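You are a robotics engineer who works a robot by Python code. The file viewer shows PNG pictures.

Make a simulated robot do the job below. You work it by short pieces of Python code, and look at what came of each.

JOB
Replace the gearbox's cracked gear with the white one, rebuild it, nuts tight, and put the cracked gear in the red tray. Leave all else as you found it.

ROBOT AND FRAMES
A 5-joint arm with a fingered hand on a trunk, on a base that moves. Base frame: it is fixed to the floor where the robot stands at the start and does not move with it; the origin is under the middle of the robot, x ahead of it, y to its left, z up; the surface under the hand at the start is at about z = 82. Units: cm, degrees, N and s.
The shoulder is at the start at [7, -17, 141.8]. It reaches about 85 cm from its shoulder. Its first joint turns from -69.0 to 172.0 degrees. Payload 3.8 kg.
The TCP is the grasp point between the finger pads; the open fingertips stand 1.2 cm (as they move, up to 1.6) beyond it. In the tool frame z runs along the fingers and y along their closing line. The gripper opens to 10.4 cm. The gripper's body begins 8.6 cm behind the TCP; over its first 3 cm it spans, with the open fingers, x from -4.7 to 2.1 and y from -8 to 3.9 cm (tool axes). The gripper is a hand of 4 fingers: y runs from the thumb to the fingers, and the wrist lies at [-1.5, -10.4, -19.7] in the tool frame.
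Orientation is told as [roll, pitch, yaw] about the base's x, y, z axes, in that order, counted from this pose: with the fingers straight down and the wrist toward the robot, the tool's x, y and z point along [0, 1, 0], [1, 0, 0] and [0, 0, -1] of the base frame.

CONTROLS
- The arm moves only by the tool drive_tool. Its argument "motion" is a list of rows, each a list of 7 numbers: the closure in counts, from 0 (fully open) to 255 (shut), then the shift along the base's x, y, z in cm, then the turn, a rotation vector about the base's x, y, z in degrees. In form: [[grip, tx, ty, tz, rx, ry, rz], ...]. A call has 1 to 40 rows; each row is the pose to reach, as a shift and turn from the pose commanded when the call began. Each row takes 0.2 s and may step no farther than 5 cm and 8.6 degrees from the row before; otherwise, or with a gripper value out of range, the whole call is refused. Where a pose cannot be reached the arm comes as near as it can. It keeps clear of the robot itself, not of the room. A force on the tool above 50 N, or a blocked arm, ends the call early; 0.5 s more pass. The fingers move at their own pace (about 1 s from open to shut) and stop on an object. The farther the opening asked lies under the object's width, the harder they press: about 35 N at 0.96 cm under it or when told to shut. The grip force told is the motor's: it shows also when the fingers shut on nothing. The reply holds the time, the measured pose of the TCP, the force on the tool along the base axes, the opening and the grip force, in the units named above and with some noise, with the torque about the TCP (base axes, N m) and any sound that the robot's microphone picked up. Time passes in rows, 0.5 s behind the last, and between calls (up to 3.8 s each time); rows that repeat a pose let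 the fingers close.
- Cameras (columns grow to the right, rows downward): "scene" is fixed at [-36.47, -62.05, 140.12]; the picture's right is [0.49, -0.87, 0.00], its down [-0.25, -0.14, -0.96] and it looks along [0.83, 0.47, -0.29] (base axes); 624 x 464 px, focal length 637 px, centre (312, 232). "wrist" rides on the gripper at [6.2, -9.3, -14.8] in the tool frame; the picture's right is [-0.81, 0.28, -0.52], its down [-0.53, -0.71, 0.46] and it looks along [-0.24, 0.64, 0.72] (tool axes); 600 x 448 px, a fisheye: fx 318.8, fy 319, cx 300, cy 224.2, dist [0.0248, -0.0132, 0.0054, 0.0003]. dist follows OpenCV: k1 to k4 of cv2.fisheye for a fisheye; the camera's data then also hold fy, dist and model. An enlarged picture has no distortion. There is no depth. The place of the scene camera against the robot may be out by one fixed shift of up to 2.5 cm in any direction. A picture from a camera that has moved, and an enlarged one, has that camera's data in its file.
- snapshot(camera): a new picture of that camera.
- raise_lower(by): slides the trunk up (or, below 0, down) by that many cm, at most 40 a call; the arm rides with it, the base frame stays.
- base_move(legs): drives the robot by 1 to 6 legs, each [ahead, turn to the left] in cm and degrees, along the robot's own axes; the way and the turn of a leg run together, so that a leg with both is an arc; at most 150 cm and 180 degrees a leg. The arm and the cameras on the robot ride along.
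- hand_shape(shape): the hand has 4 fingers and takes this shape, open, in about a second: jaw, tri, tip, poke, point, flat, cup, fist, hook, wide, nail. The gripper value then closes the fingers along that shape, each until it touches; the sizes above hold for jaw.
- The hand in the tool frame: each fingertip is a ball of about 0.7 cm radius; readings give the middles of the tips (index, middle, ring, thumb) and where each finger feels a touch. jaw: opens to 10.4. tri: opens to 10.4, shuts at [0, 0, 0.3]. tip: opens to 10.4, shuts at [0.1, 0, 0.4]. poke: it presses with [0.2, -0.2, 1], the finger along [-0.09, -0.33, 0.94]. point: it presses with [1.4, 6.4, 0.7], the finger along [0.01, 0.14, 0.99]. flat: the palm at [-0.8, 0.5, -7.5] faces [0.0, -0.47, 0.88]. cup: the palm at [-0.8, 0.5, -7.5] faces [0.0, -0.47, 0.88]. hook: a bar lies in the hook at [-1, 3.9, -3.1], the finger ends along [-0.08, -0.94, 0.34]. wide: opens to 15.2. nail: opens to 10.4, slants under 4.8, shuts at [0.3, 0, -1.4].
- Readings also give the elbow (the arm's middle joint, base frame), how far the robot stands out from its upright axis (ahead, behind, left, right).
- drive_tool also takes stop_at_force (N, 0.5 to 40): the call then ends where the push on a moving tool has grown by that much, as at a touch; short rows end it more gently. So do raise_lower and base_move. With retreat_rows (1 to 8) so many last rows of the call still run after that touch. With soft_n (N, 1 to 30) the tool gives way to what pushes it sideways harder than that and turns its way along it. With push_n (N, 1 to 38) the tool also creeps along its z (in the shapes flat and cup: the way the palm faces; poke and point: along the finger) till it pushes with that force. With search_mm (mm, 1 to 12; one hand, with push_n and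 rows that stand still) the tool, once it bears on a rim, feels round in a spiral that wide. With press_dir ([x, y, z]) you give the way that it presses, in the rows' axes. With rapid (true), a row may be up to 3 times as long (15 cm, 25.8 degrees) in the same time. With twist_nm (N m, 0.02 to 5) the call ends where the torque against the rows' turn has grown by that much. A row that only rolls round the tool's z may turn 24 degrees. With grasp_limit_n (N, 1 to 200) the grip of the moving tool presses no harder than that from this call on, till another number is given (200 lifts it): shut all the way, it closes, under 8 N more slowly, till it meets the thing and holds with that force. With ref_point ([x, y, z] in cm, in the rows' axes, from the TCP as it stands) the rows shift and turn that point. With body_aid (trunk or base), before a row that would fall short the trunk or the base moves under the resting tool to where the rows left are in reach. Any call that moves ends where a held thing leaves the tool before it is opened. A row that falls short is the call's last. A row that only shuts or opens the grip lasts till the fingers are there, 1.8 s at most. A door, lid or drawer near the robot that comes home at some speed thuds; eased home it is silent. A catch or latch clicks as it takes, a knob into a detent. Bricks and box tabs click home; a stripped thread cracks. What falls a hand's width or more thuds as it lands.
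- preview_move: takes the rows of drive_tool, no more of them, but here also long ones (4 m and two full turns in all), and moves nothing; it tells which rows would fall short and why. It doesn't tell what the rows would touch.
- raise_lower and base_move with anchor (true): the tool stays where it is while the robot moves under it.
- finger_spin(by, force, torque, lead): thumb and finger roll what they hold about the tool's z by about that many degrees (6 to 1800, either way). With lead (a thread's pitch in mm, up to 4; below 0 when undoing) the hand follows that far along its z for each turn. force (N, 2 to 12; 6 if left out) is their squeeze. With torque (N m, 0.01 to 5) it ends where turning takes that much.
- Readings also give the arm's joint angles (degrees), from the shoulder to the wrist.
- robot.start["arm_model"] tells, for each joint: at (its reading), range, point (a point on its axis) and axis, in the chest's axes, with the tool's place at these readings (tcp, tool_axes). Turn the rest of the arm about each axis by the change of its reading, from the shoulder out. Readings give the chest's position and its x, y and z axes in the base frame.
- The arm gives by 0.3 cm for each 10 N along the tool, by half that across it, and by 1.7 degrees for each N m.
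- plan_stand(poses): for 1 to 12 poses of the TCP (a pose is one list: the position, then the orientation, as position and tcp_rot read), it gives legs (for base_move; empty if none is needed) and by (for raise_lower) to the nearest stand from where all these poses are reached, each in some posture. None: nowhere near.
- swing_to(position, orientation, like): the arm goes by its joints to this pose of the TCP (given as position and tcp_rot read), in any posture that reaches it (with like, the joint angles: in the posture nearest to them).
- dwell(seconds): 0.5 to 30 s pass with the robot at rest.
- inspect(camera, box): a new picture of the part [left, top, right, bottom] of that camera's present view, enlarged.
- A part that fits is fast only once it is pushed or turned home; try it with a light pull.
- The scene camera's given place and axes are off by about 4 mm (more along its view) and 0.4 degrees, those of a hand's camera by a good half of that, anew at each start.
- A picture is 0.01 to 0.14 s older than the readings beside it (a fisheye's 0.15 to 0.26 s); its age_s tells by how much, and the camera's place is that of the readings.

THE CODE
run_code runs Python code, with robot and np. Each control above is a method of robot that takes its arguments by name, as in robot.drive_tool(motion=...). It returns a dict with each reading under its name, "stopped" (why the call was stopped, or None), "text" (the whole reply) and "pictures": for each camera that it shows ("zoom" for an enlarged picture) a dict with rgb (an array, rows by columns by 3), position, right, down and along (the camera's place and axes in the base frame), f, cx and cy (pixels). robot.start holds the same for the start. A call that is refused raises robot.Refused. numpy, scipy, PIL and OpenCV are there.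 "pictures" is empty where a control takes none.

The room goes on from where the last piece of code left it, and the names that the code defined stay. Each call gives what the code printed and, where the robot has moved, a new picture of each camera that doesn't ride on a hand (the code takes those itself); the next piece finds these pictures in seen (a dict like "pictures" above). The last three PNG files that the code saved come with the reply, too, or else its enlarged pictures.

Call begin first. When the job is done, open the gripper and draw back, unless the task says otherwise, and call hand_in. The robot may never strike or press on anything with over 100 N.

Request:
begin()

```text
The code runs in /workdir/runs/start0.
time_s: 0.0
position: [43.87, -44.06, 102.78]
tcp_rot: [0.0, 0.1, 0.0]
force: [-0.2, 0.3, 0.4]
ft_torque: [-0.01, -0.02, 0.0]
grip_width: 10.34
gripper_force: 0.0
shape: jaw
fingertips: [[0.58, 5.8, 0.29], [-1.07, 5.97, 0.39], [-2.74, 5.9, 0.02], [0.01, -5.92, 0.13]]
joint angles: [-53.0, 108.4, 0.0, 103.7, 0.0, -13.7, 108.5]
elbow: [17.66, -49.22, 146.01]
trunk travel left (down, up): [-87.0, 7.0]
robot x, y, heading: [0.05, 0.24, 0.2]
stands out: [51.4, 27.2, 30.9, 56.1]
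chest position: [0.03, 0.06, 141.63]
chest axes: [[1.0, 0.0, 0.0], [0.0, 1.0, 0.0003], [0.0, -0.0003, 1.0]]
at 0 s; pictures: scene
```

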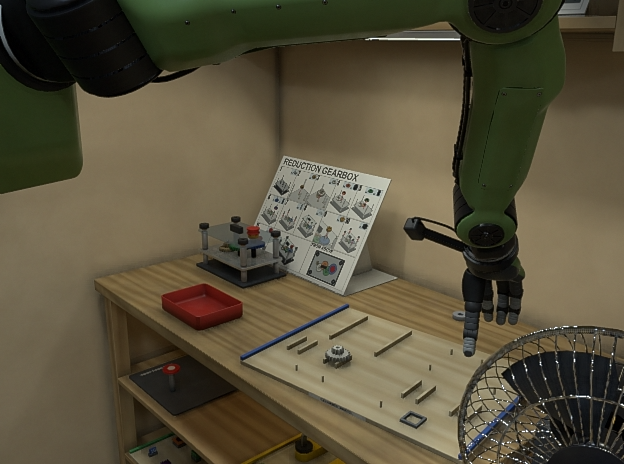

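```python
import json
from PIL import Image
def save(p,name):
    Image.fromarray(np.asarray(p['rgb']).astype(np.uint8)).save(name)
for k,v in robot.start.items():
    if k not in('pictures','text'): print(k,v)
r=robot.inspect(camera='scene',box=[245,145,405,305]); save(r['pictures']['zoom'],'a.png')
print({k:v for k,v in r['pictures']['zoom'].items() if k!='rgb'}, r['pictures']['zoom']['rgb'].shape)
r=robot.inspect(camera='scene',box=[185,200,305,300]); save(r['pictures']['zoom'],'b.png')
r=robot.snapshot(camera='wrist'); save(r['pictures']['wrist'],'c.png')
print({k:v for k,v in r['pictures']['wrist'].items() if k!='rgb'})
print(r.keys())
```

```text
stopped None
time_s 0.0
position [43.87, -44.06, 102.78]
tcp_rot [0.0, 0.1, 0.0]
force [-0.2, 0.3, 0.4]
ft_torque [-0.01, -0.02, 0.0]
grip_width 10.34
gripper_force 0.0
shape jaw
fingertips [[0.58, 5.8, 0.29], [-1.07, 5.97, 0.39], [-2.74, 5.9, 0.02], [0.01, -5.92, 0.13]]
joint angles [-53.0, 108.4, 0.0, 103.7, 0.0, -13.7, 108.5]
elbow [17.66, -49.22, 146.01]
trunk travel left (down, up) [-87.0, 7.0]
robot x, y, heading [0.05, 0.24, 0.2]
stands out [51.4, 27.2, 30.9, 56.1]
chest position [0.03, 0.06, 141.63]
chest axes [[1.0, 0.0, 0.0], [0.0, 1.0, 0.0003], [0.0, -0.0003, 1.0]]
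arm_model {'at': [-53.0, 108.45, 0.0, 103.74, 0.0, -13.74, 108.45], 'range': [[-66.0, 170.0], [-23.0, 147.0], [0.0, 0.0], [2.0, 144.0], [0.0, 0.0], [-115.0, 115.0], [-172.0, 172.0]], 'point': [[6.99, -10.0, 0.01], [6.99, -16.92, 0.01], [9.57, -26.58, 1.95], [17.36, -49.13, 4.12], [23.27, -49.81, -3.34], [33.38, -45.47, -19.17], [36.69, -45.48, -23.56]], 'axis': [[0.0, -1.0, 0.0003], [-0.6019, 0.0002, 0.7986], [0.0, 0.0, 0.0], [0.7576, 0.3166, 0.5708], [0.0, 0.0, 0.0], [0.7576, 0.3166, 0.5708], [0.6018, -0.0001, -0.7986]], 'slides': [False, False, False, False, False, False, False], 'tcp': [43.83, -43.98, -38.89], 'tool_axes': [[0.0, 1.0, -0.0002], [1.0, 0.0, 0.0], [0.0, -0.0002, -1.0]]}
{'position': array([-36.47, -62.05, 140.12]), 'right': array([ 0.4928, -0.8701,  0.    ]), 'down': array([-0.2528, -0.1432, -0.9569]), 'along': array([ 0.8326,  0.4716, -0.2905]), 'f': 1848.5, 'cx': 274.3, 'cy': 252.3, 'age_s': 0.043} (464, 624, 3)
{'position': array([ 34.58, -37.77, 117.64]), 'right': array([ 0.2751, -0.8112,  0.5161]), 'down': array([-0.7134, -0.5321, -0.4559]), 'along': array([ 0.6445, -0.2427, -0.725 ]), 'f': 318.8, 'cx': 300.0, 'cy': 224.2, 'fy': 319.0, 'dist': array([ 0.0248, -0.0132,  0.0054,  0.0003]), 'model': 'fisheye', 'age_s': 0.185}
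dict_keys(['stopped', 'text', 'taken', 'pictures'])
at 0 s; pictures: a.png, b.png, c.png
```

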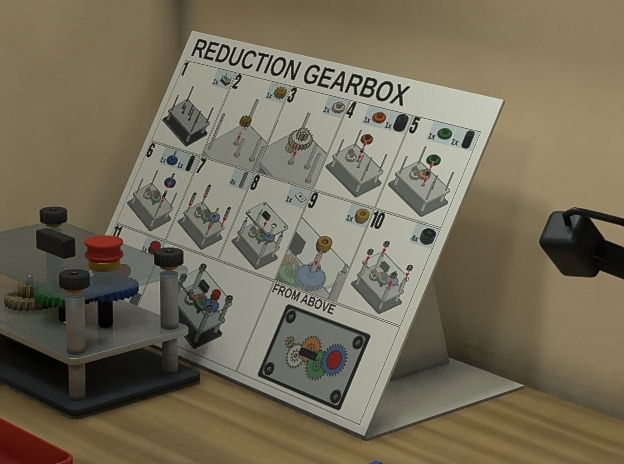

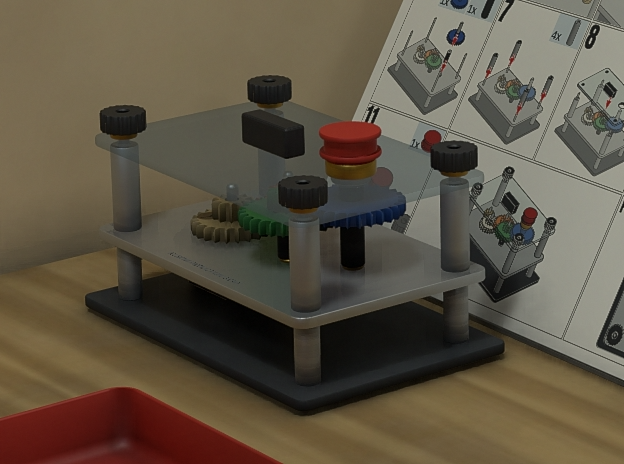

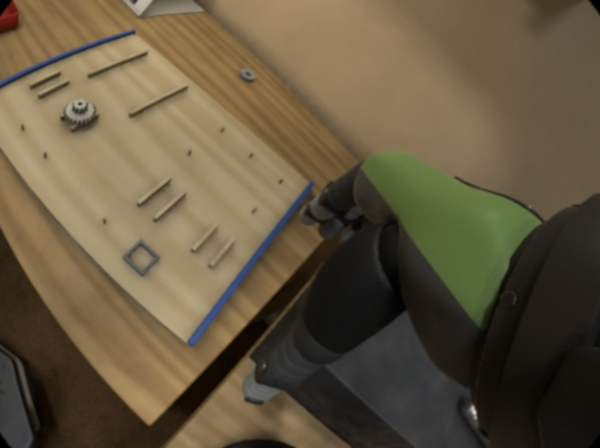

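```python
def zoom(cam,box,name,scale=1):
    r=robot.inspect(camera=cam,box=box); p=r['pictures']['zoom']
    im=Image.fromarray(np.asarray(p['rgb']).astype(np.uint8))
    if scale!=1: im=im.resize((int(im.width*scale),int(im.height*scale)),Image.LANCZOS)
    im.save(name); return p
zoom('scene',[258,160,338,240],'a.png',2)
zoom('scene',[310,175,390,255],'b.png',2)
zoom('scene',[270,220,370,295],'c.png',2)
```

```text
at 0 s; pictures: a.png, b.png, c.png
```

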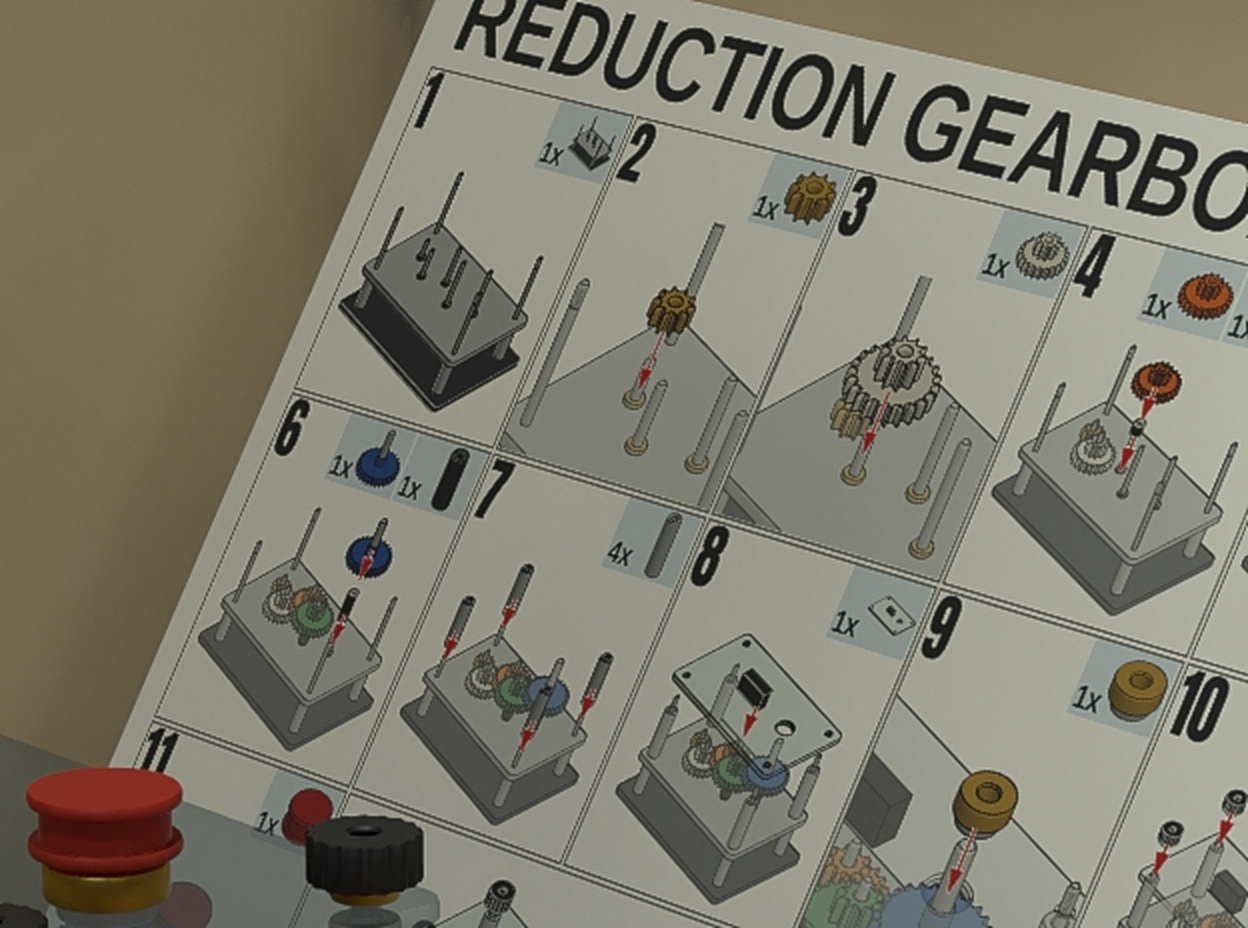

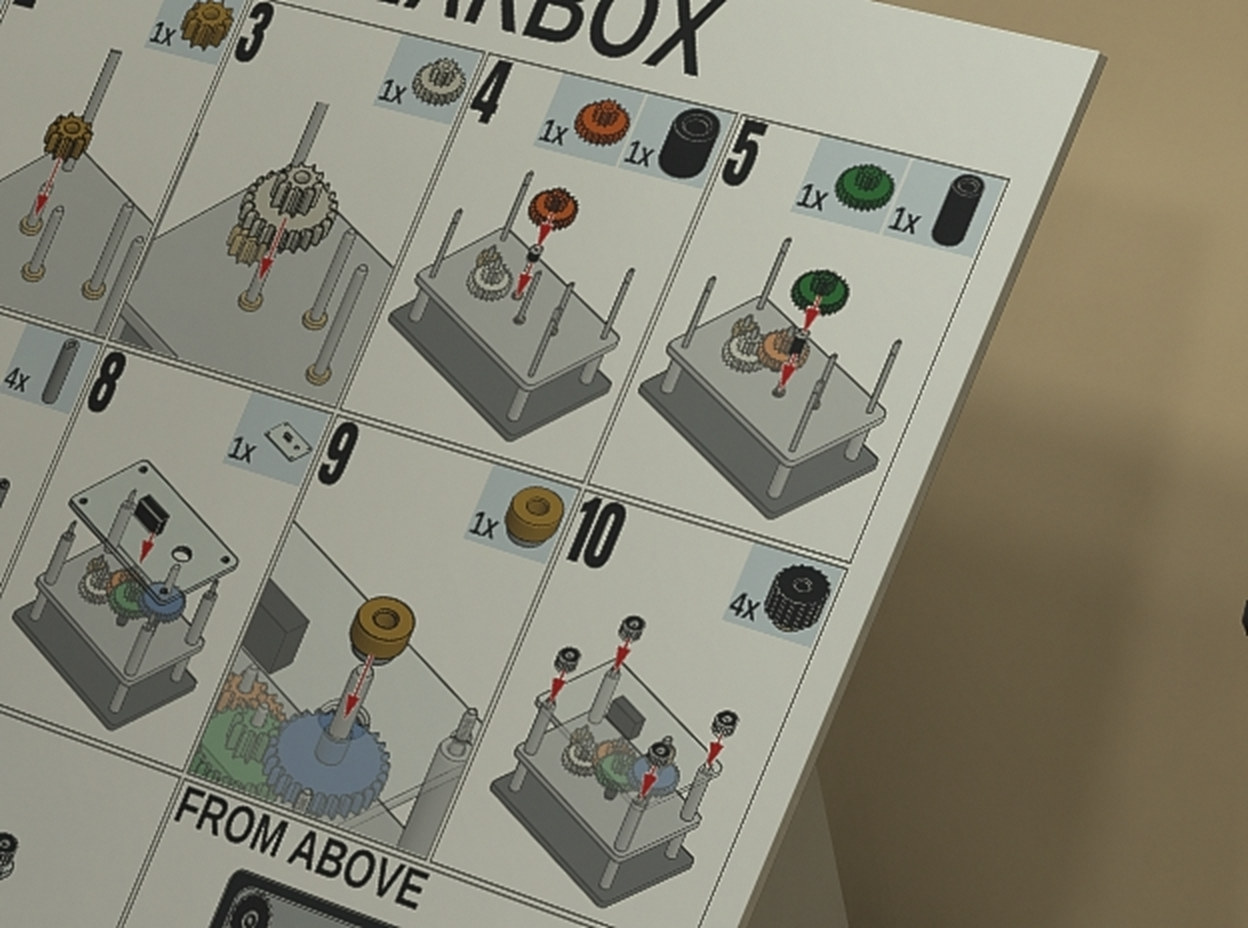

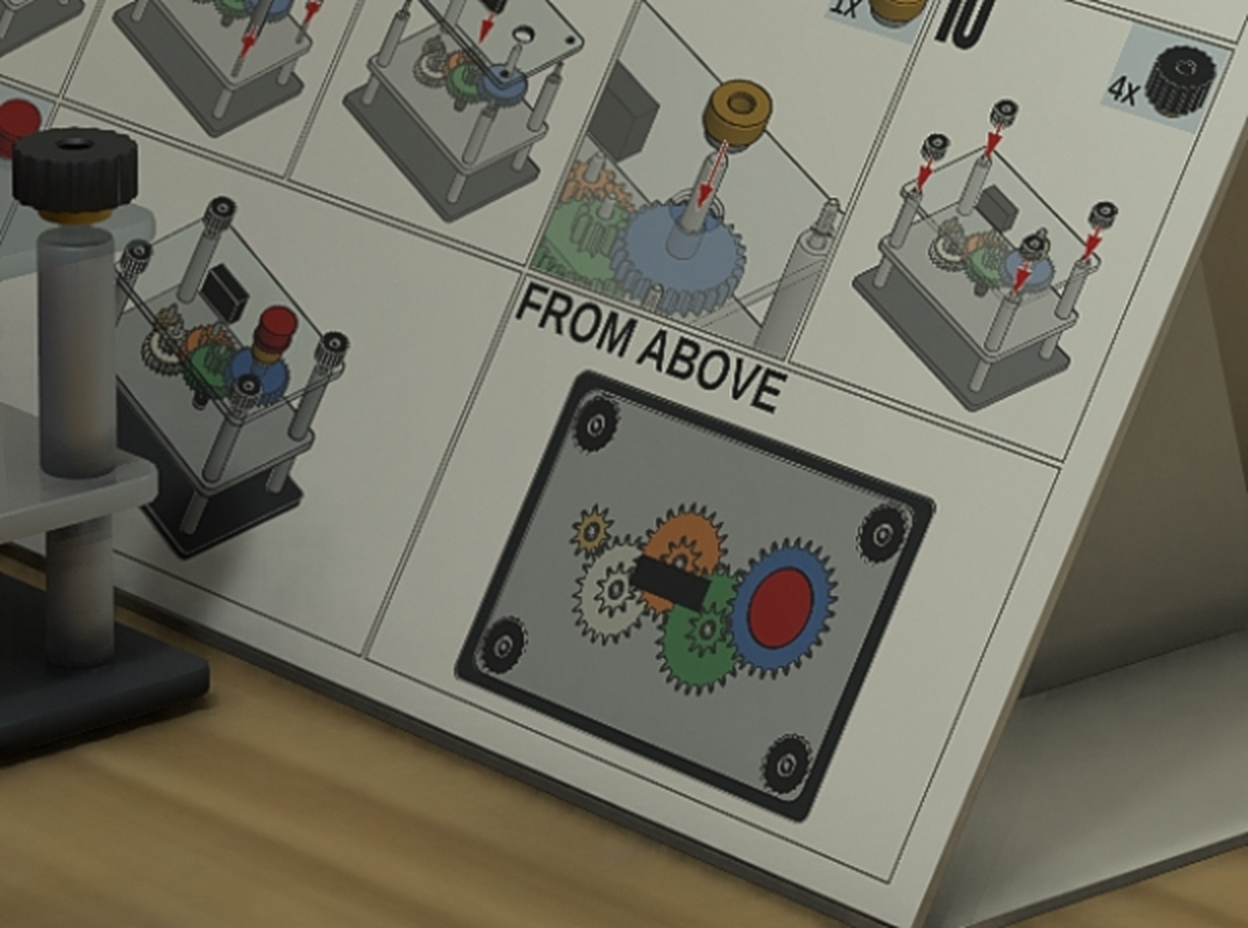

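```python
zoom('scene',[235,290,415,420],'a.png',2)
zoom('scene',[360,300,540,440],'b.png',2)
zoom('scene',[195,205,290,285],'c.png',2)
```

```text
at 0 s; pictures: a.png, b.png, c.png
```

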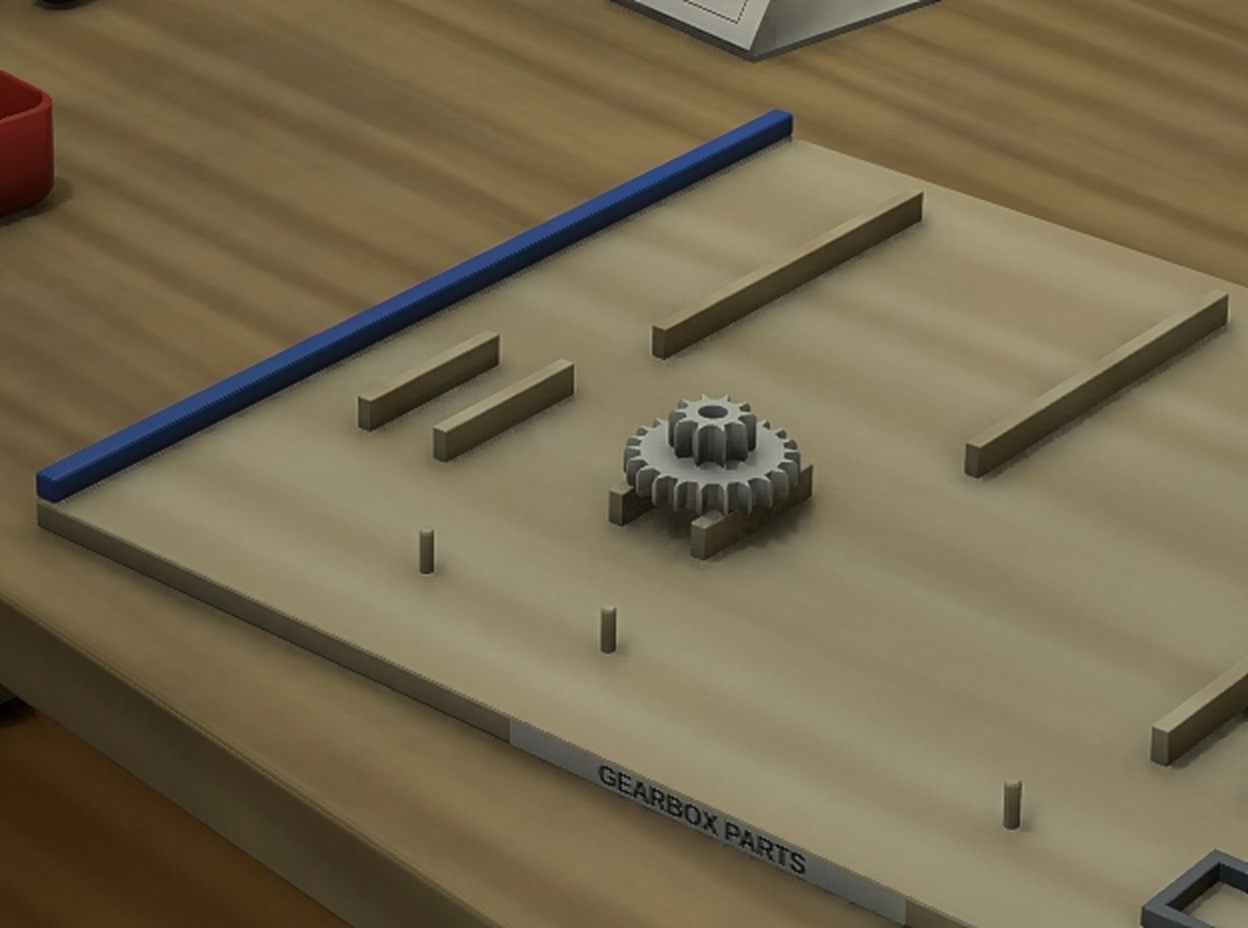

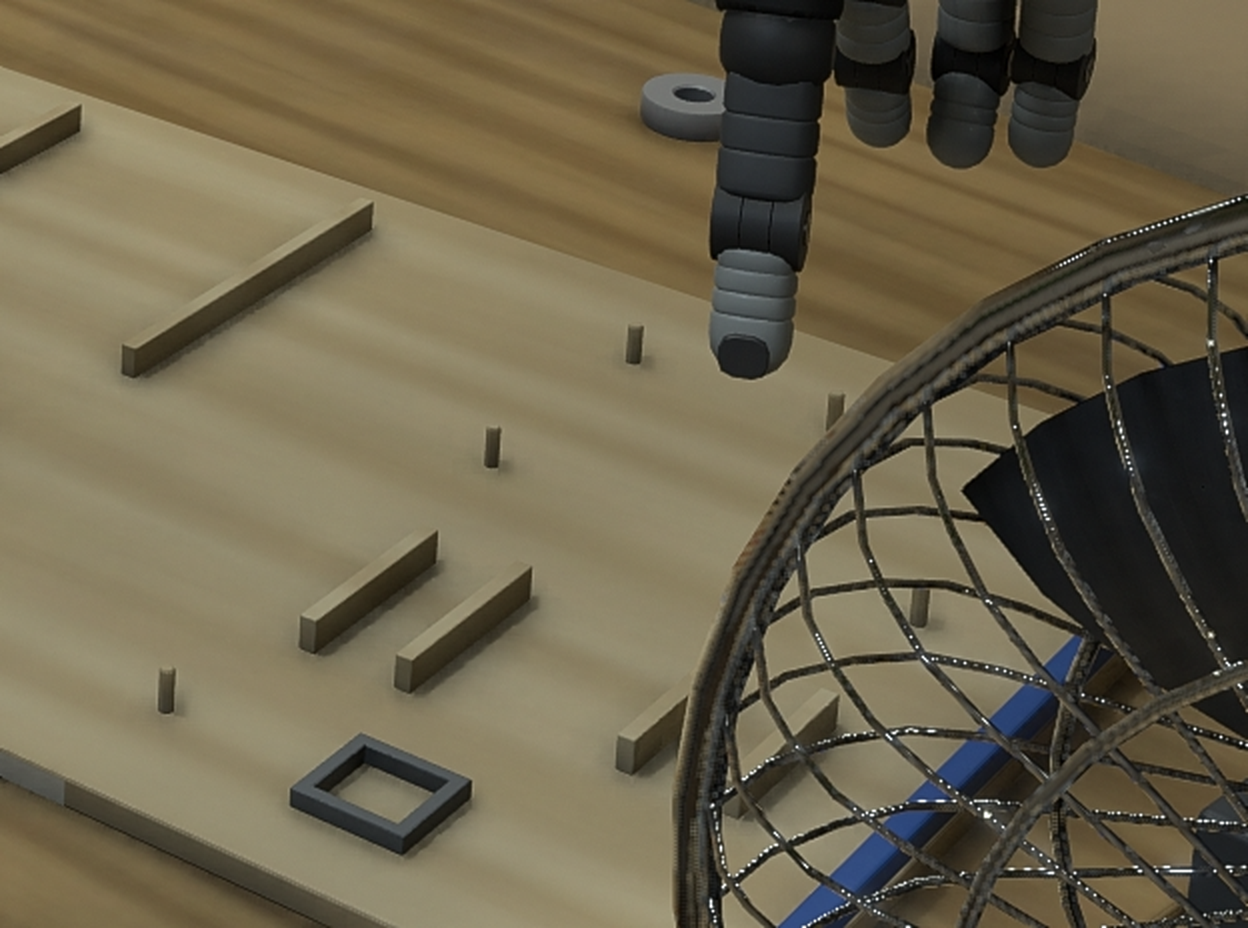

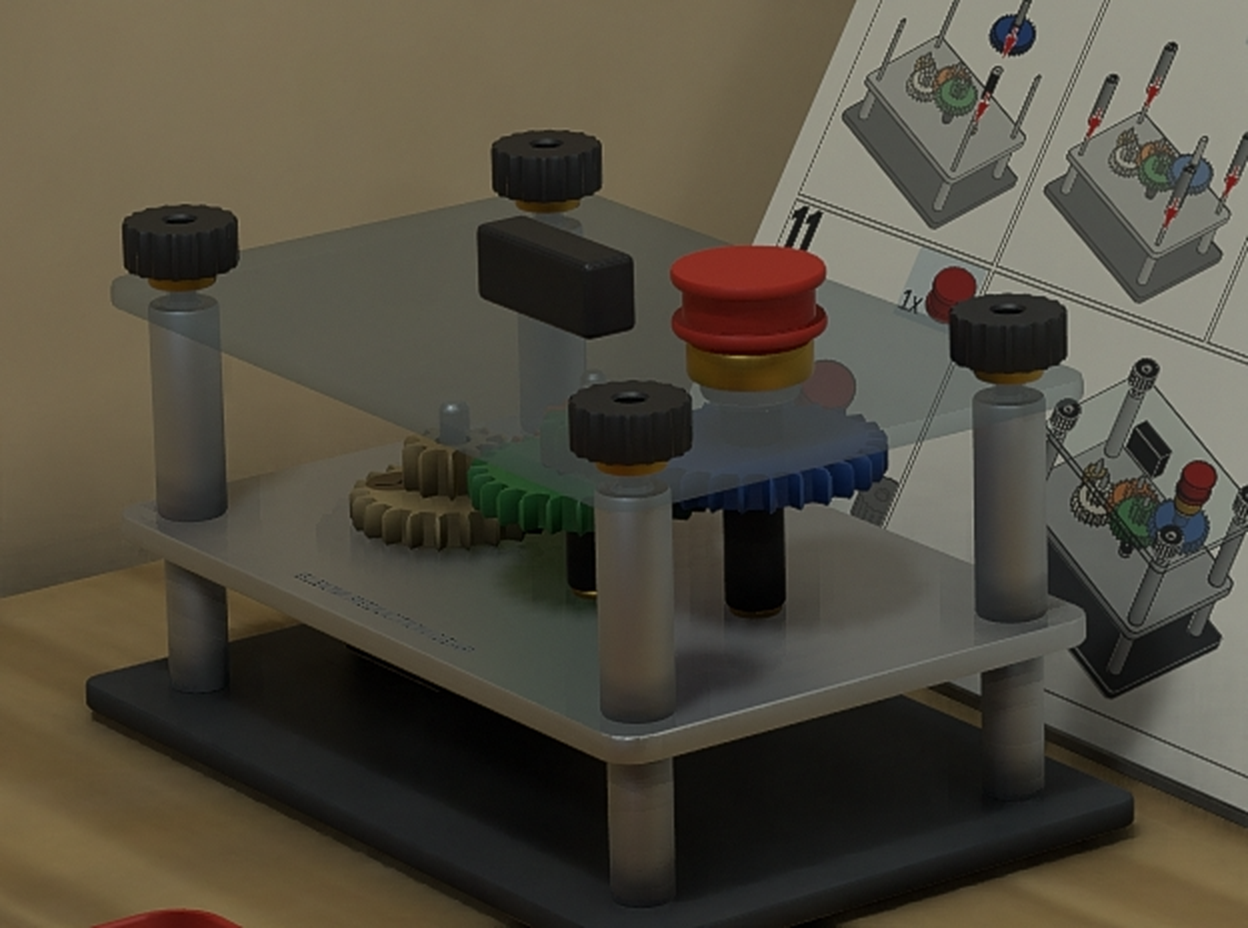

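```python
import cv2
from scipy.spatial.transform import Rotation as Rot
np.set_printoptions(precision=3,suppress=True,linewidth=160)
def ray(p,u,v):
    if p.get('model')=='fisheye':
        K=np.array([[p['f'],0,p['cx']],[0,p['fy'],p['cy']],[0,0,1.]])
        x,y=cv2.fisheye.undistortPoints(np.array([[[u,v]]],float),K,np.array(p['dist'],float))[0,0]
    else:
        x=(u-p['cx'])/p['f']; y=(v-p['cy'])/p.get('fy',p['f'])
    d=np.array(p['along'])+x*np.array(p['right'])+y*np.array(p['down'])
    return np.array(p['position'],float),d/np.linalg.norm(d)
def onz(p,u,v,z):
    o,d=ray(p,u,v); return o+d*(z-o[2])/d[2]
def proj(p,X):
    X=np.atleast_2d(np.array(X,float))-np.array(p['position'])
    c=np.stack([X@np.array(p['right']),X@np.array(p['down']),X@np.array(p['along'])],1)
    if p.get('model')=='fisheye':
        rr=np.hypot(c[:,0],c[:,1]); th=np.arctan2(rr,c[:,2]); k=p['dist']
        td=th*(1+k[0]*th**2+k[1]*th**4+k[2]*th**6+k[3]*th**8)
        uv=np.stack([p['cx']+p['f']*td*c[:,0]/rr,p['cy']+p['fy']*td*c[:,1]/rr],1)
    else:
        uv=np.stack([p['cx']+p['f']*c[:,0]/c[:,2],p['cy']+p.get('fy',p['f'])*c[:,1]/c[:,2]],1)
    return uv
def tri(obs):
    A=np.zeros((3,3));b=np.zeros(3)
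    for p,u,v in obs:
        o,d=ray(p,u,v);M=np.eye(3)-np.outer(d,d);A+=M;b+=M@o
    X=np.linalg.solve(A,b)
    return X,[np.round(np.linalg.norm(np.cross(X-ray(p,u,v)[0],ray(p,u,v)[1])),3) for p,u,v in obs]
S0=robot.start['pictures']['scene']
W0=robot.snapshot(camera='wrist')['pictures']['wrist']
for n,(u,v) in dict(tableL=(95,281),gb_l=(197,266),gb_f=(242,287),gb_r=(287,275),tray=(200,315),boardL=(241,364),boardB=(349,311),white=(338,364),nest=(413,421),sheet=(343,295),washer=(459,318)).items():
    print(n,onz(S0,u,v,82))
for n,a,b in [('white',(337.9,347.4),(80,103)),('nest',(413,419),(141,258)),('washer',(460,313.5),(248,74)),('pin',(381,407),(104,222))]:
    print(n,tri([(S0,*a),(W0,*b)]))
```

```text
tableL [66.563 58.77  82.   ]
gb_l [87.788 43.616 82.   ]
gb_f [81.41  24.381 82.   ]
gb_r [93.866 19.153 82.   ]
tray [63.372 22.776 82.   ]
boardL [49.801  2.041 82.   ]
boardB [81.429 -4.748 82.   ]
white [ 58.72  -13.708  82.   ]
nest [ 48.116 -32.57   82.   ]
sheet [89.041  0.605 82.   ]
washer [ 89.871 -27.199  82.   ]
white (array([ 60.773, -12.686,  84.184]), [np.float64(0.098), np.float64(0.098)])
nest (array([ 48.218, -32.887,  82.372]), [np.float64(0.349), np.float64(0.349)])
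washer (array([ 92.314, -27.039,  82.264]), [np.float64(0.41), np.float64(0.41)])
pin (array([ 49.72 , -26.622,  81.729]), [np.float64(0.245), np.float64(0.245)])
at 0 s; pictures: none, as the robot has not moved
```

```python
AM=robot.start['arm_model']
from scipy.optimize import least_squares
JI=[0,1,3,5,6]
def fk(q5,full=False):
    R=np.eye(3);t=np.zeros(3);pts=[]
    for i,q in zip(JI,q5):
        a=np.array(AM['axis'][i]);a=a/np.linalg.norm(a);p=np.array(AM['point'][i])
        pts.append(R@p+t)
        Ri=Rot.from_rotvec(a*np.radians(q-AM['at'][i])).as_matrix();ti=p-Ri@p
        t=R@ti+t;R=R@Ri
    P=R@np.array(AM['tcp'])+t;A=R@np.array(AM['tool_axes']).T
    return (P,A,pts) if full else (P,A)
R0=np.array([[0,1,0],[1,0,0],[0,0,-1.]]).T
def Rof(rpy): return Rot.from_euler('xyz',rpy,degrees=True).as_matrix()@R0
def rpyof(R): return Rot.from_matrix(R@R0.T).as_euler('xyz',degrees=True)
lo=np.array([AM['range'][i][0] for i in JI]);hi=np.array([AM['range'][i][1] for i in JI])
q0=np.array([AM['at'][i] for i in JI])
def ik_xy(x,y,yaw,qi=None):
    Rt=Rof([0,0,yaw])
    def f(q):
        P,A=fk(q); return np.r_[P[:2]-[x,y],30*Rot.from_matrix(A@Rt.T).as_rotvec()]
    best=[]
    for s in ([qi] if qi is not None else [q0,[-20,30,60,0,0],[-50,60,90,-20,60],[-10,60,90,20,30],[30,20,30,0,0]]):
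        r=least_squares(f,np.clip(s,lo+1,hi-1),bounds=(lo,hi))
        if r.cost<1e-3 and not any(np.abs(r.x-b[0]).max()<1 for b in best): best.append((r.x,fk(r.x)[0][2]))
    return best
print(fk(q0))
for x,y in [(45,-40),(45,-20),(45,0),(55,-30),(55,-10),(55,10),(62,-15)]:
    for yaw in [-60,-30,0,30,60,90]:
        print(x,y,yaw,[(np.round(b[0]).tolist(),round(b[1],1)) for b in ik_xy(x,y,yaw)])
for (u,v) in [(95,281),(170,335),(240,385),(330,438)]:print(onz(S0,u,v,81))
```

```text
(array([ 43.83, -43.98, -38.89]), array([[ 0.,  1.,  0.],
       [ 1.,  0., -0.],
       [-0.,  0., -1.]]))
45 -40 -60 [([2.0, 33.0, 109.0, -94.0, 64.0], np.float64(-41.5))]
45 -40 -30 [([19.0, 18.0, 19.0, -6.0, 29.0], np.float64(-72.0))]
45 -40 0 [([-53.0, 115.0, 110.0, -20.0, 115.0], np.float64(-37.3))]
45 -40 30 [([-49.0, 112.0, 100.0, 9.0, 89.0], np.float64(-35.6))]
45 -40 60 [([-50.0, 119.0, 89.0, 38.0, 70.0], np.float64(-31.7))]
45 -40 90 [([-53.0, 129.0, 78.0, 63.0, 51.0], np.float64(-27.5))]
45 -20 -60 []
45 -20 -30 []
45 -20 0 []
45 -20 30 [([-29.0, 146.0, 132.0, -9.0, 126.0], np.float64(-19.7))]
45 -20 60 []
45 -20 90 []
45 0 -60 []
45 0 -30 []
45 0 0 []
45 0 30 [([-3.0, -21.0, 107.0, -73.0, -37.0], np.float64(-47.8))]
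45 0 60 []
45 0 90 []
55 -30 -60 []
55 -30 -30 [([18.0, 18.0, 105.0, -90.0, 29.0], np.float64(-36.8))]
55 -30 0 []
55 -30 30 [([-34.0, 141.0, 101.0, 18.0, 120.0], np.float64(-16.6))]
55 -30 60 []
55 -30 90 []
55 -10 -60 []
55 -10 -30 []
55 -10 0 []
55 -10 30 []
55 -10 60 []
55 -10 90 []
55 10 -60 []
55 10 -30 []
55 10 0 []
55 10 30 []
55 10 60 []
55 10 90 []
62 -15 -60 []
62 -15 -30 []
62 -15 0 []
62 -15 30 []
62 -15 60 []
62 -15 90 []
[68.336 60.849 81.   ]
[54.105 23.257 81.   ]
[44.932 -1.189 81.   ]
[ 38.92  -22.547  81.   ]
at 0 s; pictures: none, as the robot has not moved
```

```python
import time
t0=time.time()
# sample the family of upright poses: param by q1,q2,q4 -> solve q6,q7 analytically
def rotv(a,ang):
    return Rot.from_rotvec(np.outer(np.radians(ang),a/np.linalg.norm(a))).as_matrix()
def fkb(Q):
    N=len(Q);R=np.tile(np.eye(3),(N,1,1));t=np.zeros((N,3));pts=[];axs=[]
    for k,i in enumerate(JI):
        a=np.array(AM['axis'][i]);p=np.array(AM['point'][i])
        pts.append(R@p+t);axs.append(R@a)
        Ri=rotv(a,Q[:,k]-AM['at'][i]);ti=p-Ri@p
        t=np.einsum('nij,nj->ni',R,ti)+t;R=R@Ri
    return R@np.array(AM['tcp'])+t,R@np.array(AM['tool_axes']).T,pts,axs
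rng=np.random.default_rng(0)
N=200000
Q=rng.uniform(lo,hi,(N,5));Q[:,0]=rng.uniform(-66,60,N)
for it in range(12):
    P,A,pts,axs=fkb(Q);z=A[:,:,2]
    e=np.array([0,0,-1.])-z
    J=np.stack([np.cross(axs[3],z),np.cross(axs[4],z)],2)
    d=np.linalg.solve(J.transpose(0,2,1)@J+0.01*np.eye(2),np.einsum('nij,ni->nj',J,e)[...,None])[...,0]
    Q[:,3:]+=np.degrees(np.clip(d,-.6,.6))
Q[:,3:]=(Q[:,3:]+180)%360-180
P,A,pts,axs=fkb(Q)
ok=(A[:,2,2]<-0.9999)&np.all(Q>lo+2,1)&np.all(Q<hi-2,1)
Qs=Q[ok];Ps=P[ok];Ys=np.degrees(np.arctan2(A[ok,1,1],A[ok,0,1]));Es=pts[2][ok]
print(ok.sum(),time.time()-t0)
try:
    import matplotlib; matplotlib.use('Agg'); import matplotlib.pyplot as plt
    fig,ax=plt.subplots(2,4,figsize=(18,10))
    for a,y in zip(ax.flat,[-45,-30,-15,0,15,30,50,75]):
        m=np.abs(Ys-y)<3
        s=a.scatter(Ps[m,0],Ps[m,1],c=Ps[m,2],s=8,vmin=-70,vmax=-10,cmap='jet');a.set_title(str(y));a.set_xlim(10,85);a.set_ylim(-85,30);a.grid();a.set_aspect('equal')
    plt.colorbar(s);plt.tight_layout();plt.savefig('a.png',dpi=80)
except Exception as ex: print(ex)
for m in ([[0,0,0,-10,0,0,0]],[[0,5,0,0,0,0,0]],[[0,0,5,0,0,0,0]],[[0,0,0,0,0,0,30]],[[0,0,15,0,0,0,0]]):
    print(m,robot.preview_move(motion=m)['text'])
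```

```text
67929 12.553280115127563
No module named 'matplotlib'
[[0, 0, 0, -10, 0, 0, 0]] would fall short: row 1 (row 1: the arm can't take that pose from this posture; short by 9.9 cm and 0.0 degrees; the last pose is in reach with the trunk moved by -10.0 cm; with body_aid the robot looks for a place from which the rows are in reach)
fingertips at the last pose, as now bent (base frame): [[49.6, -43.4, 92.5], [49.7, -45.1, 92.4], [49.7, -46.8, 92.8], [37.9, -44.0, 92.6]]
[[0, 5, 0, 0, 0, 0, 0]] would fall short: row 1 (row 1: the arm can't take that pose from this posture; short by 4.8 cm and 0.0 degrees; no clear posture reaches the last pose from here; with body_aid the robot looks for a place from which the rows are in reach)
fingertips at the last pose, as now bent (base frame): [[54.6, -43.4, 102.5], [54.7, -45.1, 102.4], [54.7, -46.8, 102.8], [42.9, -44.0, 102.6]]
[[0, 0, 5, 0, 0, 0, 0]] would fall short: row 1 (row 1: the arm can't take that pose from this posture; short by 3.8 cm and 0.0 degrees; no clear posture reaches the last pose from here; it does with the tool turned by [11.0, 11.0, 0.0] degrees about the base axes; with body_aid the robot looks for a place from which the rows are in reach)
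fingertips at the last pose, as now bent (base frame): [[49.6, -38.4, 102.5], [49.7, -40.1, 102.4], [49.7, -41.8, 102.8], [37.9, -39.0, 102.6]]
[[0, 0, 0, 0, 0, 0, 30]] would fall short: row 1 (row 1: the arm can't take that pose from this posture; short by 0.2 cm and 23.0 degrees; no clear posture reaches the last pose from here; it does with the base -10.0 cm ahead and 0.0 to the left and the trunk moved by -15.0; with body_aid the robot looks for a place from which the rows are in reach)
fingertips at the last pose, as now bent (base frame): [[48.6, -40.6, 102.5], [49.5, -42.0, 102.4], [50.3, -43.5, 102.8], [38.7, -47.0, 102.6]]
[[0, 0, 15, 0, 0, 0, 0]] would fall short: row 1 (row 1: the arm can't take that pose from this posture; short by 13.8 cm and 0.0 degrees; the last pose is in reach with the trunk moved by -5.0 cm; with body_aid the robot looks for a place from which the rows are in reach)
fingertips at the last pose, as now bent (base frame): [[49.6, -28.4, 102.5], [49.7, -30.1, 102.4], [49.7, -31.8, 102.8], [37.9, -29.0, 102.6]]
at 0 s; pictures: scene
```

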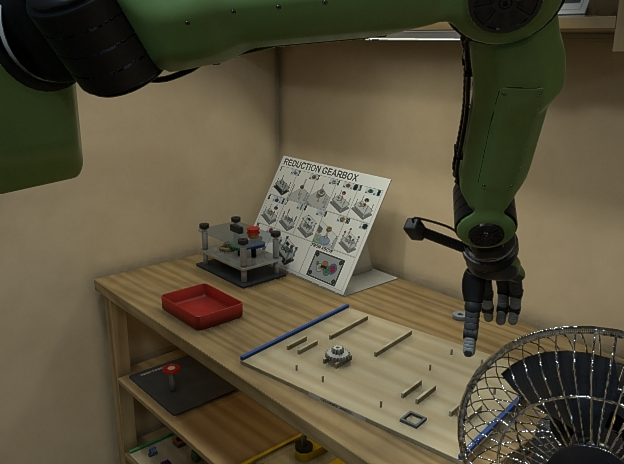

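```python
tiles=[]
for y in [-45,-30,-15,0,15,30,50,75]:
    im=np.full((460,380,3),255,np.uint8)
    def px(X,Y): return (int((X-0)*4),int((30-Y)*4))
    for X in range(0,91,10): cv2.line(im,px(X,30),px(X,-85),(200,200,200));cv2.putText(im,str(X),px(X,-83),0,.35,(0,0,0))
    for Y in range(-80,31,10): cv2.line(im,px(0,Y),px(95,Y),(200,200,200));cv2.putText(im,str(Y),px(0,Y),0,.35,(0,0,0))
    m=np.abs(Ys-y)<3
    for p_,q_ in zip(Ps[m],Qs[m]):
        c=cv2.applyColorMap(np.uint8([[np.clip((p_[2]+75)/65*255,0,255)]]),cv2.COLORMAP_JET)[0,0][::-1]
        cv2.circle(im,px(p_[0],p_[1]),2,tuple(int(v) for v in c),-1)
    cv2.circle(im,px(0,0),4*30,(0,0,0));cv2.circle(im,px(0,0),4*60,(0,0,0))
    cv2.putText(im,'yaw %d'%y,(200,20),0,.6,(0,0,0));tiles.append(im)
Image.fromarray(np.vstack([np.hstack(tiles[:4]),np.hstack(tiles[4:])])).save('a.png')
for d in [1,2,3,4,5,6,8]:
    print(d,robot.preview_move(motion=[[0,0,0,-d,0,0,0]])['text'].split('\n')[0])
    print(-d,robot.preview_move(motion=[[0,0,0,d,0,0,0]])['text'].split('\n')[0])
print(robot.preview_move(motion=[[0,0,0,d,0,0,0]]).keys())
```

```text
1 would fall short: row 1 (row 1: the arm can't take that pose from this posture; short by 0.9 cm and 0.0 degrees; no clear posture reaches the last pose from here; with body_aid the robot looks for a place from which the rows are in reach)
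-1 would fall short: row 1 (row 1: the arm can't take that pose from this posture; short by 1.0 cm and 0.0 degrees; no clear posture reaches the last pose from here; with body_aid the robot looks for a place from which the rows are in reach)
2 would fall short: row 1 (row 1: the arm can't take that pose from this posture; short by 1.9 cm and 0.0 degrees; no clear posture reaches the last pose from here; with body_aid the robot looks for a place from which the rows are in reach)
-2 would fall short: row 1 (row 1: the arm can't take that pose from this posture; short by 2.0 cm and 0.0 degrees; no clear posture reaches the last pose from here; it does with the tool turned by [-11.0, -11.0, 0.0] degrees about the base axes; with body_aid the robot looks for a place from which the rows are in reach)
3 would fall short: row 1 (row 1: the arm can't take that pose from this posture; short by 2.9 cm and 0.0 degrees; no clear posture reaches the last pose from here; with body_aid the robot looks for a place from which the rows are in reach)
-3 would fall short: row 1 (row 1: the arm can't take that pose from this posture; short by 3.0 cm and 0.0 degrees; no clear posture reaches the last pose from here; it does with the base -20.0 cm ahead and 0.0 to the left and the trunk moved by -15.0; it does with the tool turned by [21.0, 21.0, 0.0] degrees about the base axes; with body_aid the robot looks for a place from which the rows are in reach)
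4 would fall short: row 1 (row 1: the arm can't take that pose from this posture; short by 3.9 cm and 0.0 degrees; no clear posture reaches the last pose from here; with body_aid the robot looks for a place from which the rows are in reach)
-4 would fall short: row 1 (row 1: the arm can't take that pose from this posture; short by 4.0 cm and 0.0 degrees; no clear posture reaches the last pose from here; it does with the base -20.0 cm ahead and 0.0 to the left and the trunk moved by -15.0; with body_aid the robot looks for a place from which the rows are in reach)
5 would fall short: row 1 (row 1: the arm can't take that pose from this posture; short by 4.9 cm and 0.0 degrees; the last pose is in reach with the trunk moved by -5.0 cm; with body_aid the robot looks for a place from which the rows are in reach)
-5 would fall short: row 1 (row 1: the arm can't take that pose from this posture; short by 5.0 cm and 0.0 degrees; the last pose is in reach with the trunk moved by 5.0 cm; with body_aid the robot looks for a place from which the rows are in reach)
6 would fall short: row 1 (row 1: the arm can't take that pose from this posture; short by 5.9 cm and 0.0 degrees; no clear posture reaches the last pose from here; with body_aid the robot looks for a place from which the rows are in reach)
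-6 would fall short: row 1 (row 1: the arm can't take that pose from this posture; short by 6.0 cm and 0.0 degrees; no clear posture reaches the last pose from here; with body_aid the robot looks for a place from which the rows are in reach)
8 would fall short: row 1 (row 1: the arm can't take that pose from this posture; short by 7.9 cm and 0.0 degrees; no clear posture reaches the last pose from here; it does with the base -10.0 cm ahead and 0.0 to the left and the trunk moved by -15.0; with body_aid the robot looks for a place from which the rows are in reach)
-8 would fall short: row 1 (row 1: the arm can't take that pose from this posture; short by 8.0 cm and 0.0 degrees; no clear posture reaches the last pose from here; with body_aid the robot looks for a place from which the rows are in reach)
dict_keys(['stopped', 'text', 'would fall short', 'fingertips at the last pose, as now bent (base frame)', 'pictures'])
at 0 s; pictures: scene, a.png
```

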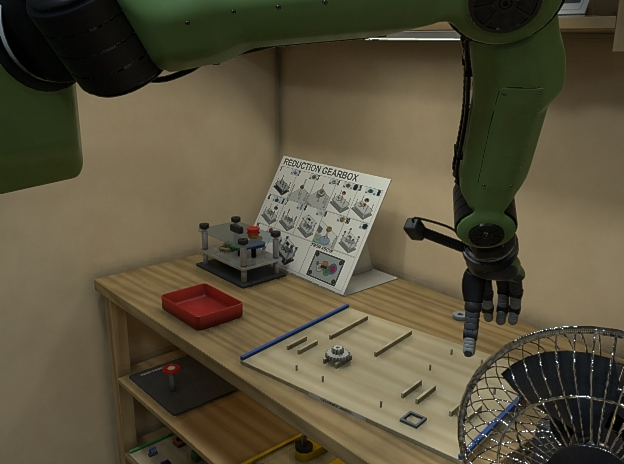

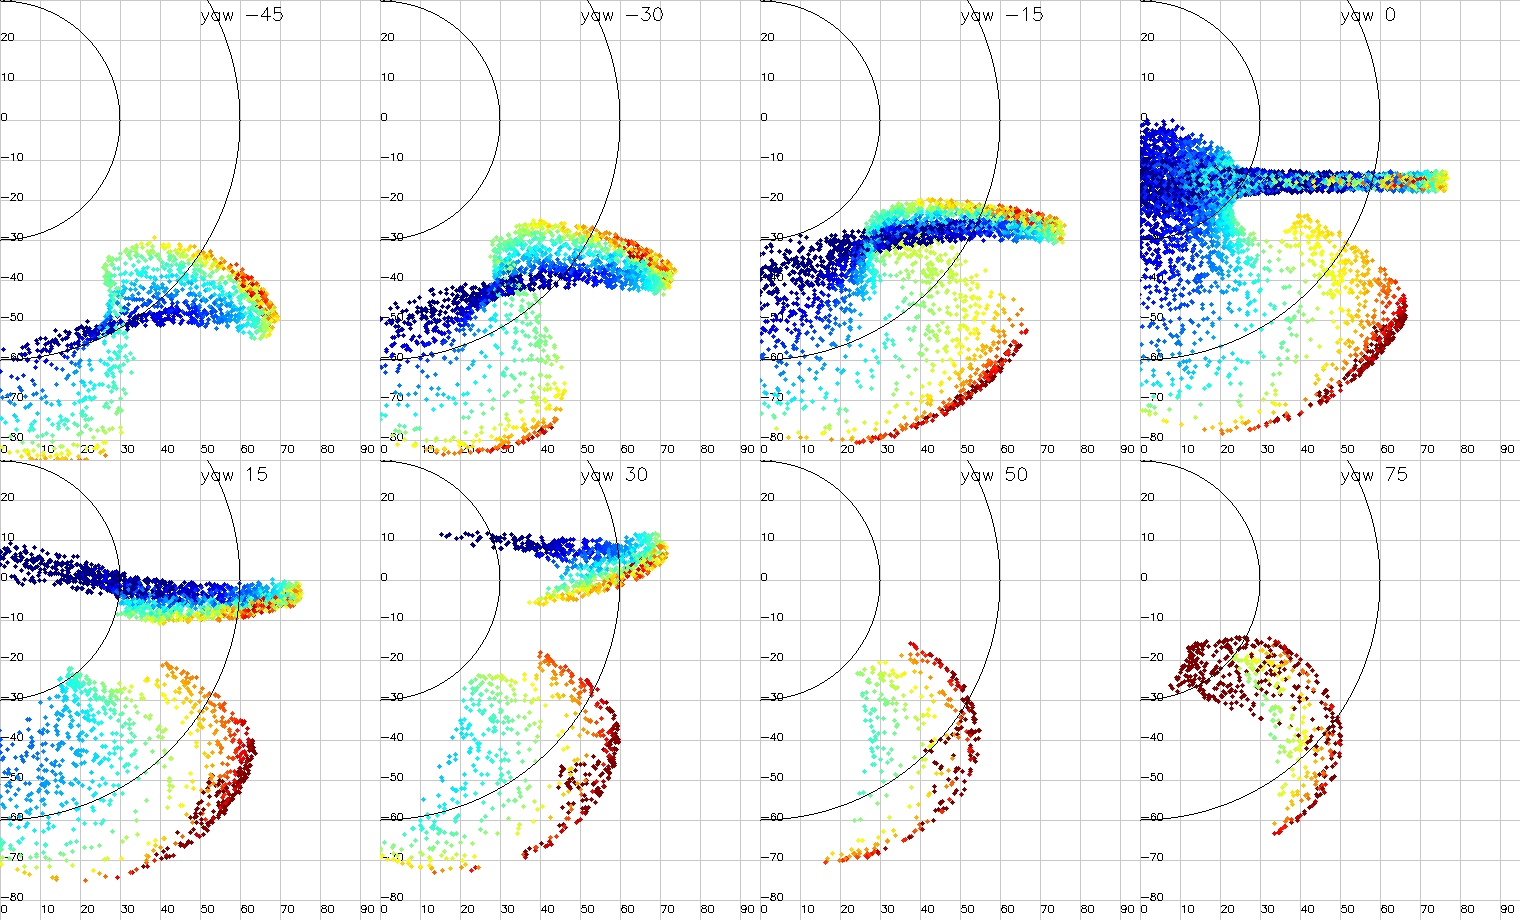

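```python
r=robot.drive_tool(motion=[[0,0,0,1,0,0,0],[0,0,0,2,0,0,0],[0,0,0,3,0,0,0]]);print(r['text'])
r=robot.drive_tool(motion=[[0,1,0,0,0,0,0],[0,2,0,0,0,0,0]]);print(r['text'])
r=robot.drive_tool(motion=[[0,0,1,0,0,0,2],[0,0,2,0,0,0,5]]);print(r['text'])
```

```text
time_s: 0.6
position: [43.82, -44.04, 102.84]
tcp_rot: [0.1, 0.1, 0.0]
force: [-1.1, 0.4, -0.2]
ft_torque: [-0.01, 0.01, -0.02]
grip_width: 10.34
gripper_force: 0.2
shape: jaw
fingertips: [[0.58, 5.8, 0.29], [-1.07, 5.97, 0.39], [-2.74, 5.9, 0.02], [0.01, -5.92, 0.13]]
joint angles: [-53.0, 108.6, 0.0, 103.7, 0.0, -13.7, 108.6]
elbow: [17.31, -49.16, 145.78]
out of reach, approached as far as the arm can: row 1 (row 1: the arm can't take that pose from this posture; short by 0.9 cm and 0.0 degrees)
joints allow a turn about the tool's z of: [0.0, 0.0]
trunk travel left (down, up): [-87.0, 7.0]
robot x, y, heading: [0.05, 0.24, 0.2]
stands out: [51.5, 27.2, 30.9, 56.0]
chest position: [0.02, 0.06, 141.63]
chest axes: [[1.0, 0.0, 0.0], [0.0, 1.0, 0.0003], [0.0, -0.0003, 1.0]]
time_s: 1.1
position: [44.09, -44.19, 103.06]
tcp_rot: [0.0, 0.1, 0.0]
force: [0.5, 0.4, -0.7]
ft_torque: [-0.01, -0.03, 0.01]
grip_width: 10.34
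gripper_force: 0.1
shape: jaw
fingertips: [[0.58, 5.8, 0.29], [-1.07, 5.97, 0.39], [-2.74, 5.9, 0.02], [0.01, -5.92, 0.13]]
joint angles: [-53.0, 108.9, 0.0, 103.5, 0.0, -13.5, 108.9]
elbow: [17.43, -49.17, 146.25]
out of reach, approached as far as the arm can: row 1 (row 1: the arm can't take that pose from this posture; short by 0.8 cm and 0.0 degrees)
joints allow a turn about the tool's z of: [0.0, 0.0]
trunk travel left (down, up): [-87.0, 7.0]
robot x, y, heading: [0.05, 0.24, 0.2]
stands out: [51.7, 27.2, 30.9, 56.0]
chest position: [0.02, 0.05, 141.63]
chest axes: [[1.0, 0.0, 0.0], [0.0, 1.0, 0.0003], [0.0, -0.0003, 1.0]]
time_s: 2.0
position: [43.91, -43.05, 103.23]
tcp_rot: [0.1, 0.0, 1.9]
force: [-0.1, -0.6, 0.0]
ft_torque: [0.01, -0.03, 0.01]
grip_width: 10.34
gripper_force: 0.1
shape: jaw
fingertips: [[0.58, 5.8, 0.29], [-1.07, 5.97, 0.39], [-2.74, 5.9, 0.02], [0.01, -5.92, 0.13]]
joint angles: [-52.6, 109.1, 0.0, 104.8, 0.0, -13.5, 107.5]
elbow: [17.69, -48.7, 145.88]
out of reach, approached as far as the arm can: row 2 (row 2: the arm can't take that pose from this posture; short by 1.0 cm and 3.0 degrees)
joints allow a turn about the tool's z of: [0.0, 0.0]
trunk travel left (down, up): [-87.0, 7.0]
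robot x, y, heading: [0.05, 0.24, 0.2]
stands out: [51.6, 27.2, 30.9, 56.0]
chest position: [0.02, 0.04, 141.63]
chest axes: [[1.0, 0.0, 0.0], [0.0, 1.0, 0.0004], [0.0, -0.0004, 1.0]]
at 2 s; pictures: scene
```

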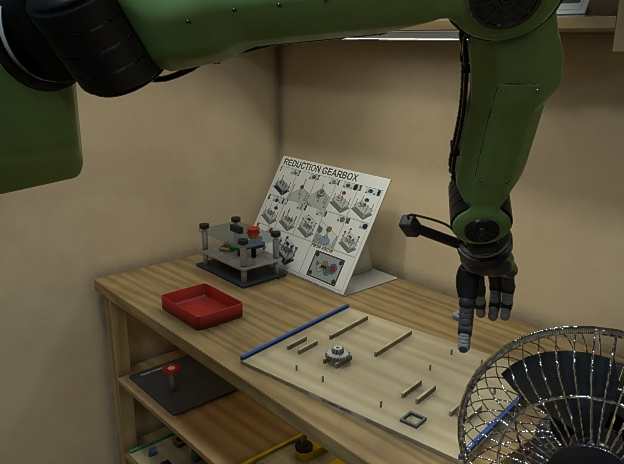

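```python
def brief(r,extra=True):
    ks=['time_s','position','tcp_rot','force','ft_torque','grip_width','gripper_force']
    s=' '.join(f"{k}={r.get(k)}" for k in ks)
    base=set(ks)|{'stopped','text','pictures','shape','fingertips','joint angles','elbow','trunk travel left (down, up)','robot x, y, heading','stands out','chest position','chest axes',"joints allow a turn about the tool's z of"}
    ex={k:v for k,v in r.items() if k not in base}
    print(s,'| STOP:' if r.get('stopped') else '',r.get('stopped') or '',ex if ex else '')
def wsnap(name=None,scale=2):
    p=robot.snapshot(camera='wrist')['pictures']['wrist']
    if name:
        im=Image.fromarray(np.asarray(p['rgb']).astype(np.uint8));im.resize((int(im.width*scale),int(im.height*scale)),Image.LANCZOS).save(name)
    return p
r=robot.raise_lower(by=6.5);brief(r)
Wa=wsnap('a.png')
r=robot.base_move(legs=[[0,35]]);print(r['text'])
Wb=wsnap('b.png')
```

```text
time_s=3.3 position=[44.06, -43.15, 109.71] tcp_rot=[0.1, 0.0, 1.9] force=[-0.1, 0.2, -0.1] ft_torque=[-0.04, 0.0, -0.02] grip_width=10.34 gripper_force=0.0   
time_s: 5.6
position: [60.66, -10.25, 109.64]
tcp_rot: [0.1, 0.1, 37.0]
force: [-0.3, 0.3, 0.1]
ft_torque: [0.04, -0.02, -0.02]
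grip_width: 10.34
gripper_force: 0.0
shape: jaw
fingertips: [[0.58, 5.8, 0.29], [-1.07, 5.97, 0.39], [-2.74, 5.9, 0.02], [0.01, -5.92, 0.13]]
joint angles: [-52.6, 109.2, 0.0, 104.8, 0.0, -13.5, 107.6]
elbow: [42.38, -29.9, 152.73]
trunk travel left (down, up): [-93.5, 0.5]
robot x, y, heading: [-0.16, 0.02, 34.9]
stands out: [51.6, 27.2, 30.9, 56.0]
chest position: [0.03, -0.11, 148.28]
chest axes: [[0.8205, 0.5716, 0.0004], [-0.5716, 0.8205, 0.0006], [0.0, -0.0007, 1.0]]
at 6 s; pictures: scene, a.png, b.png
```

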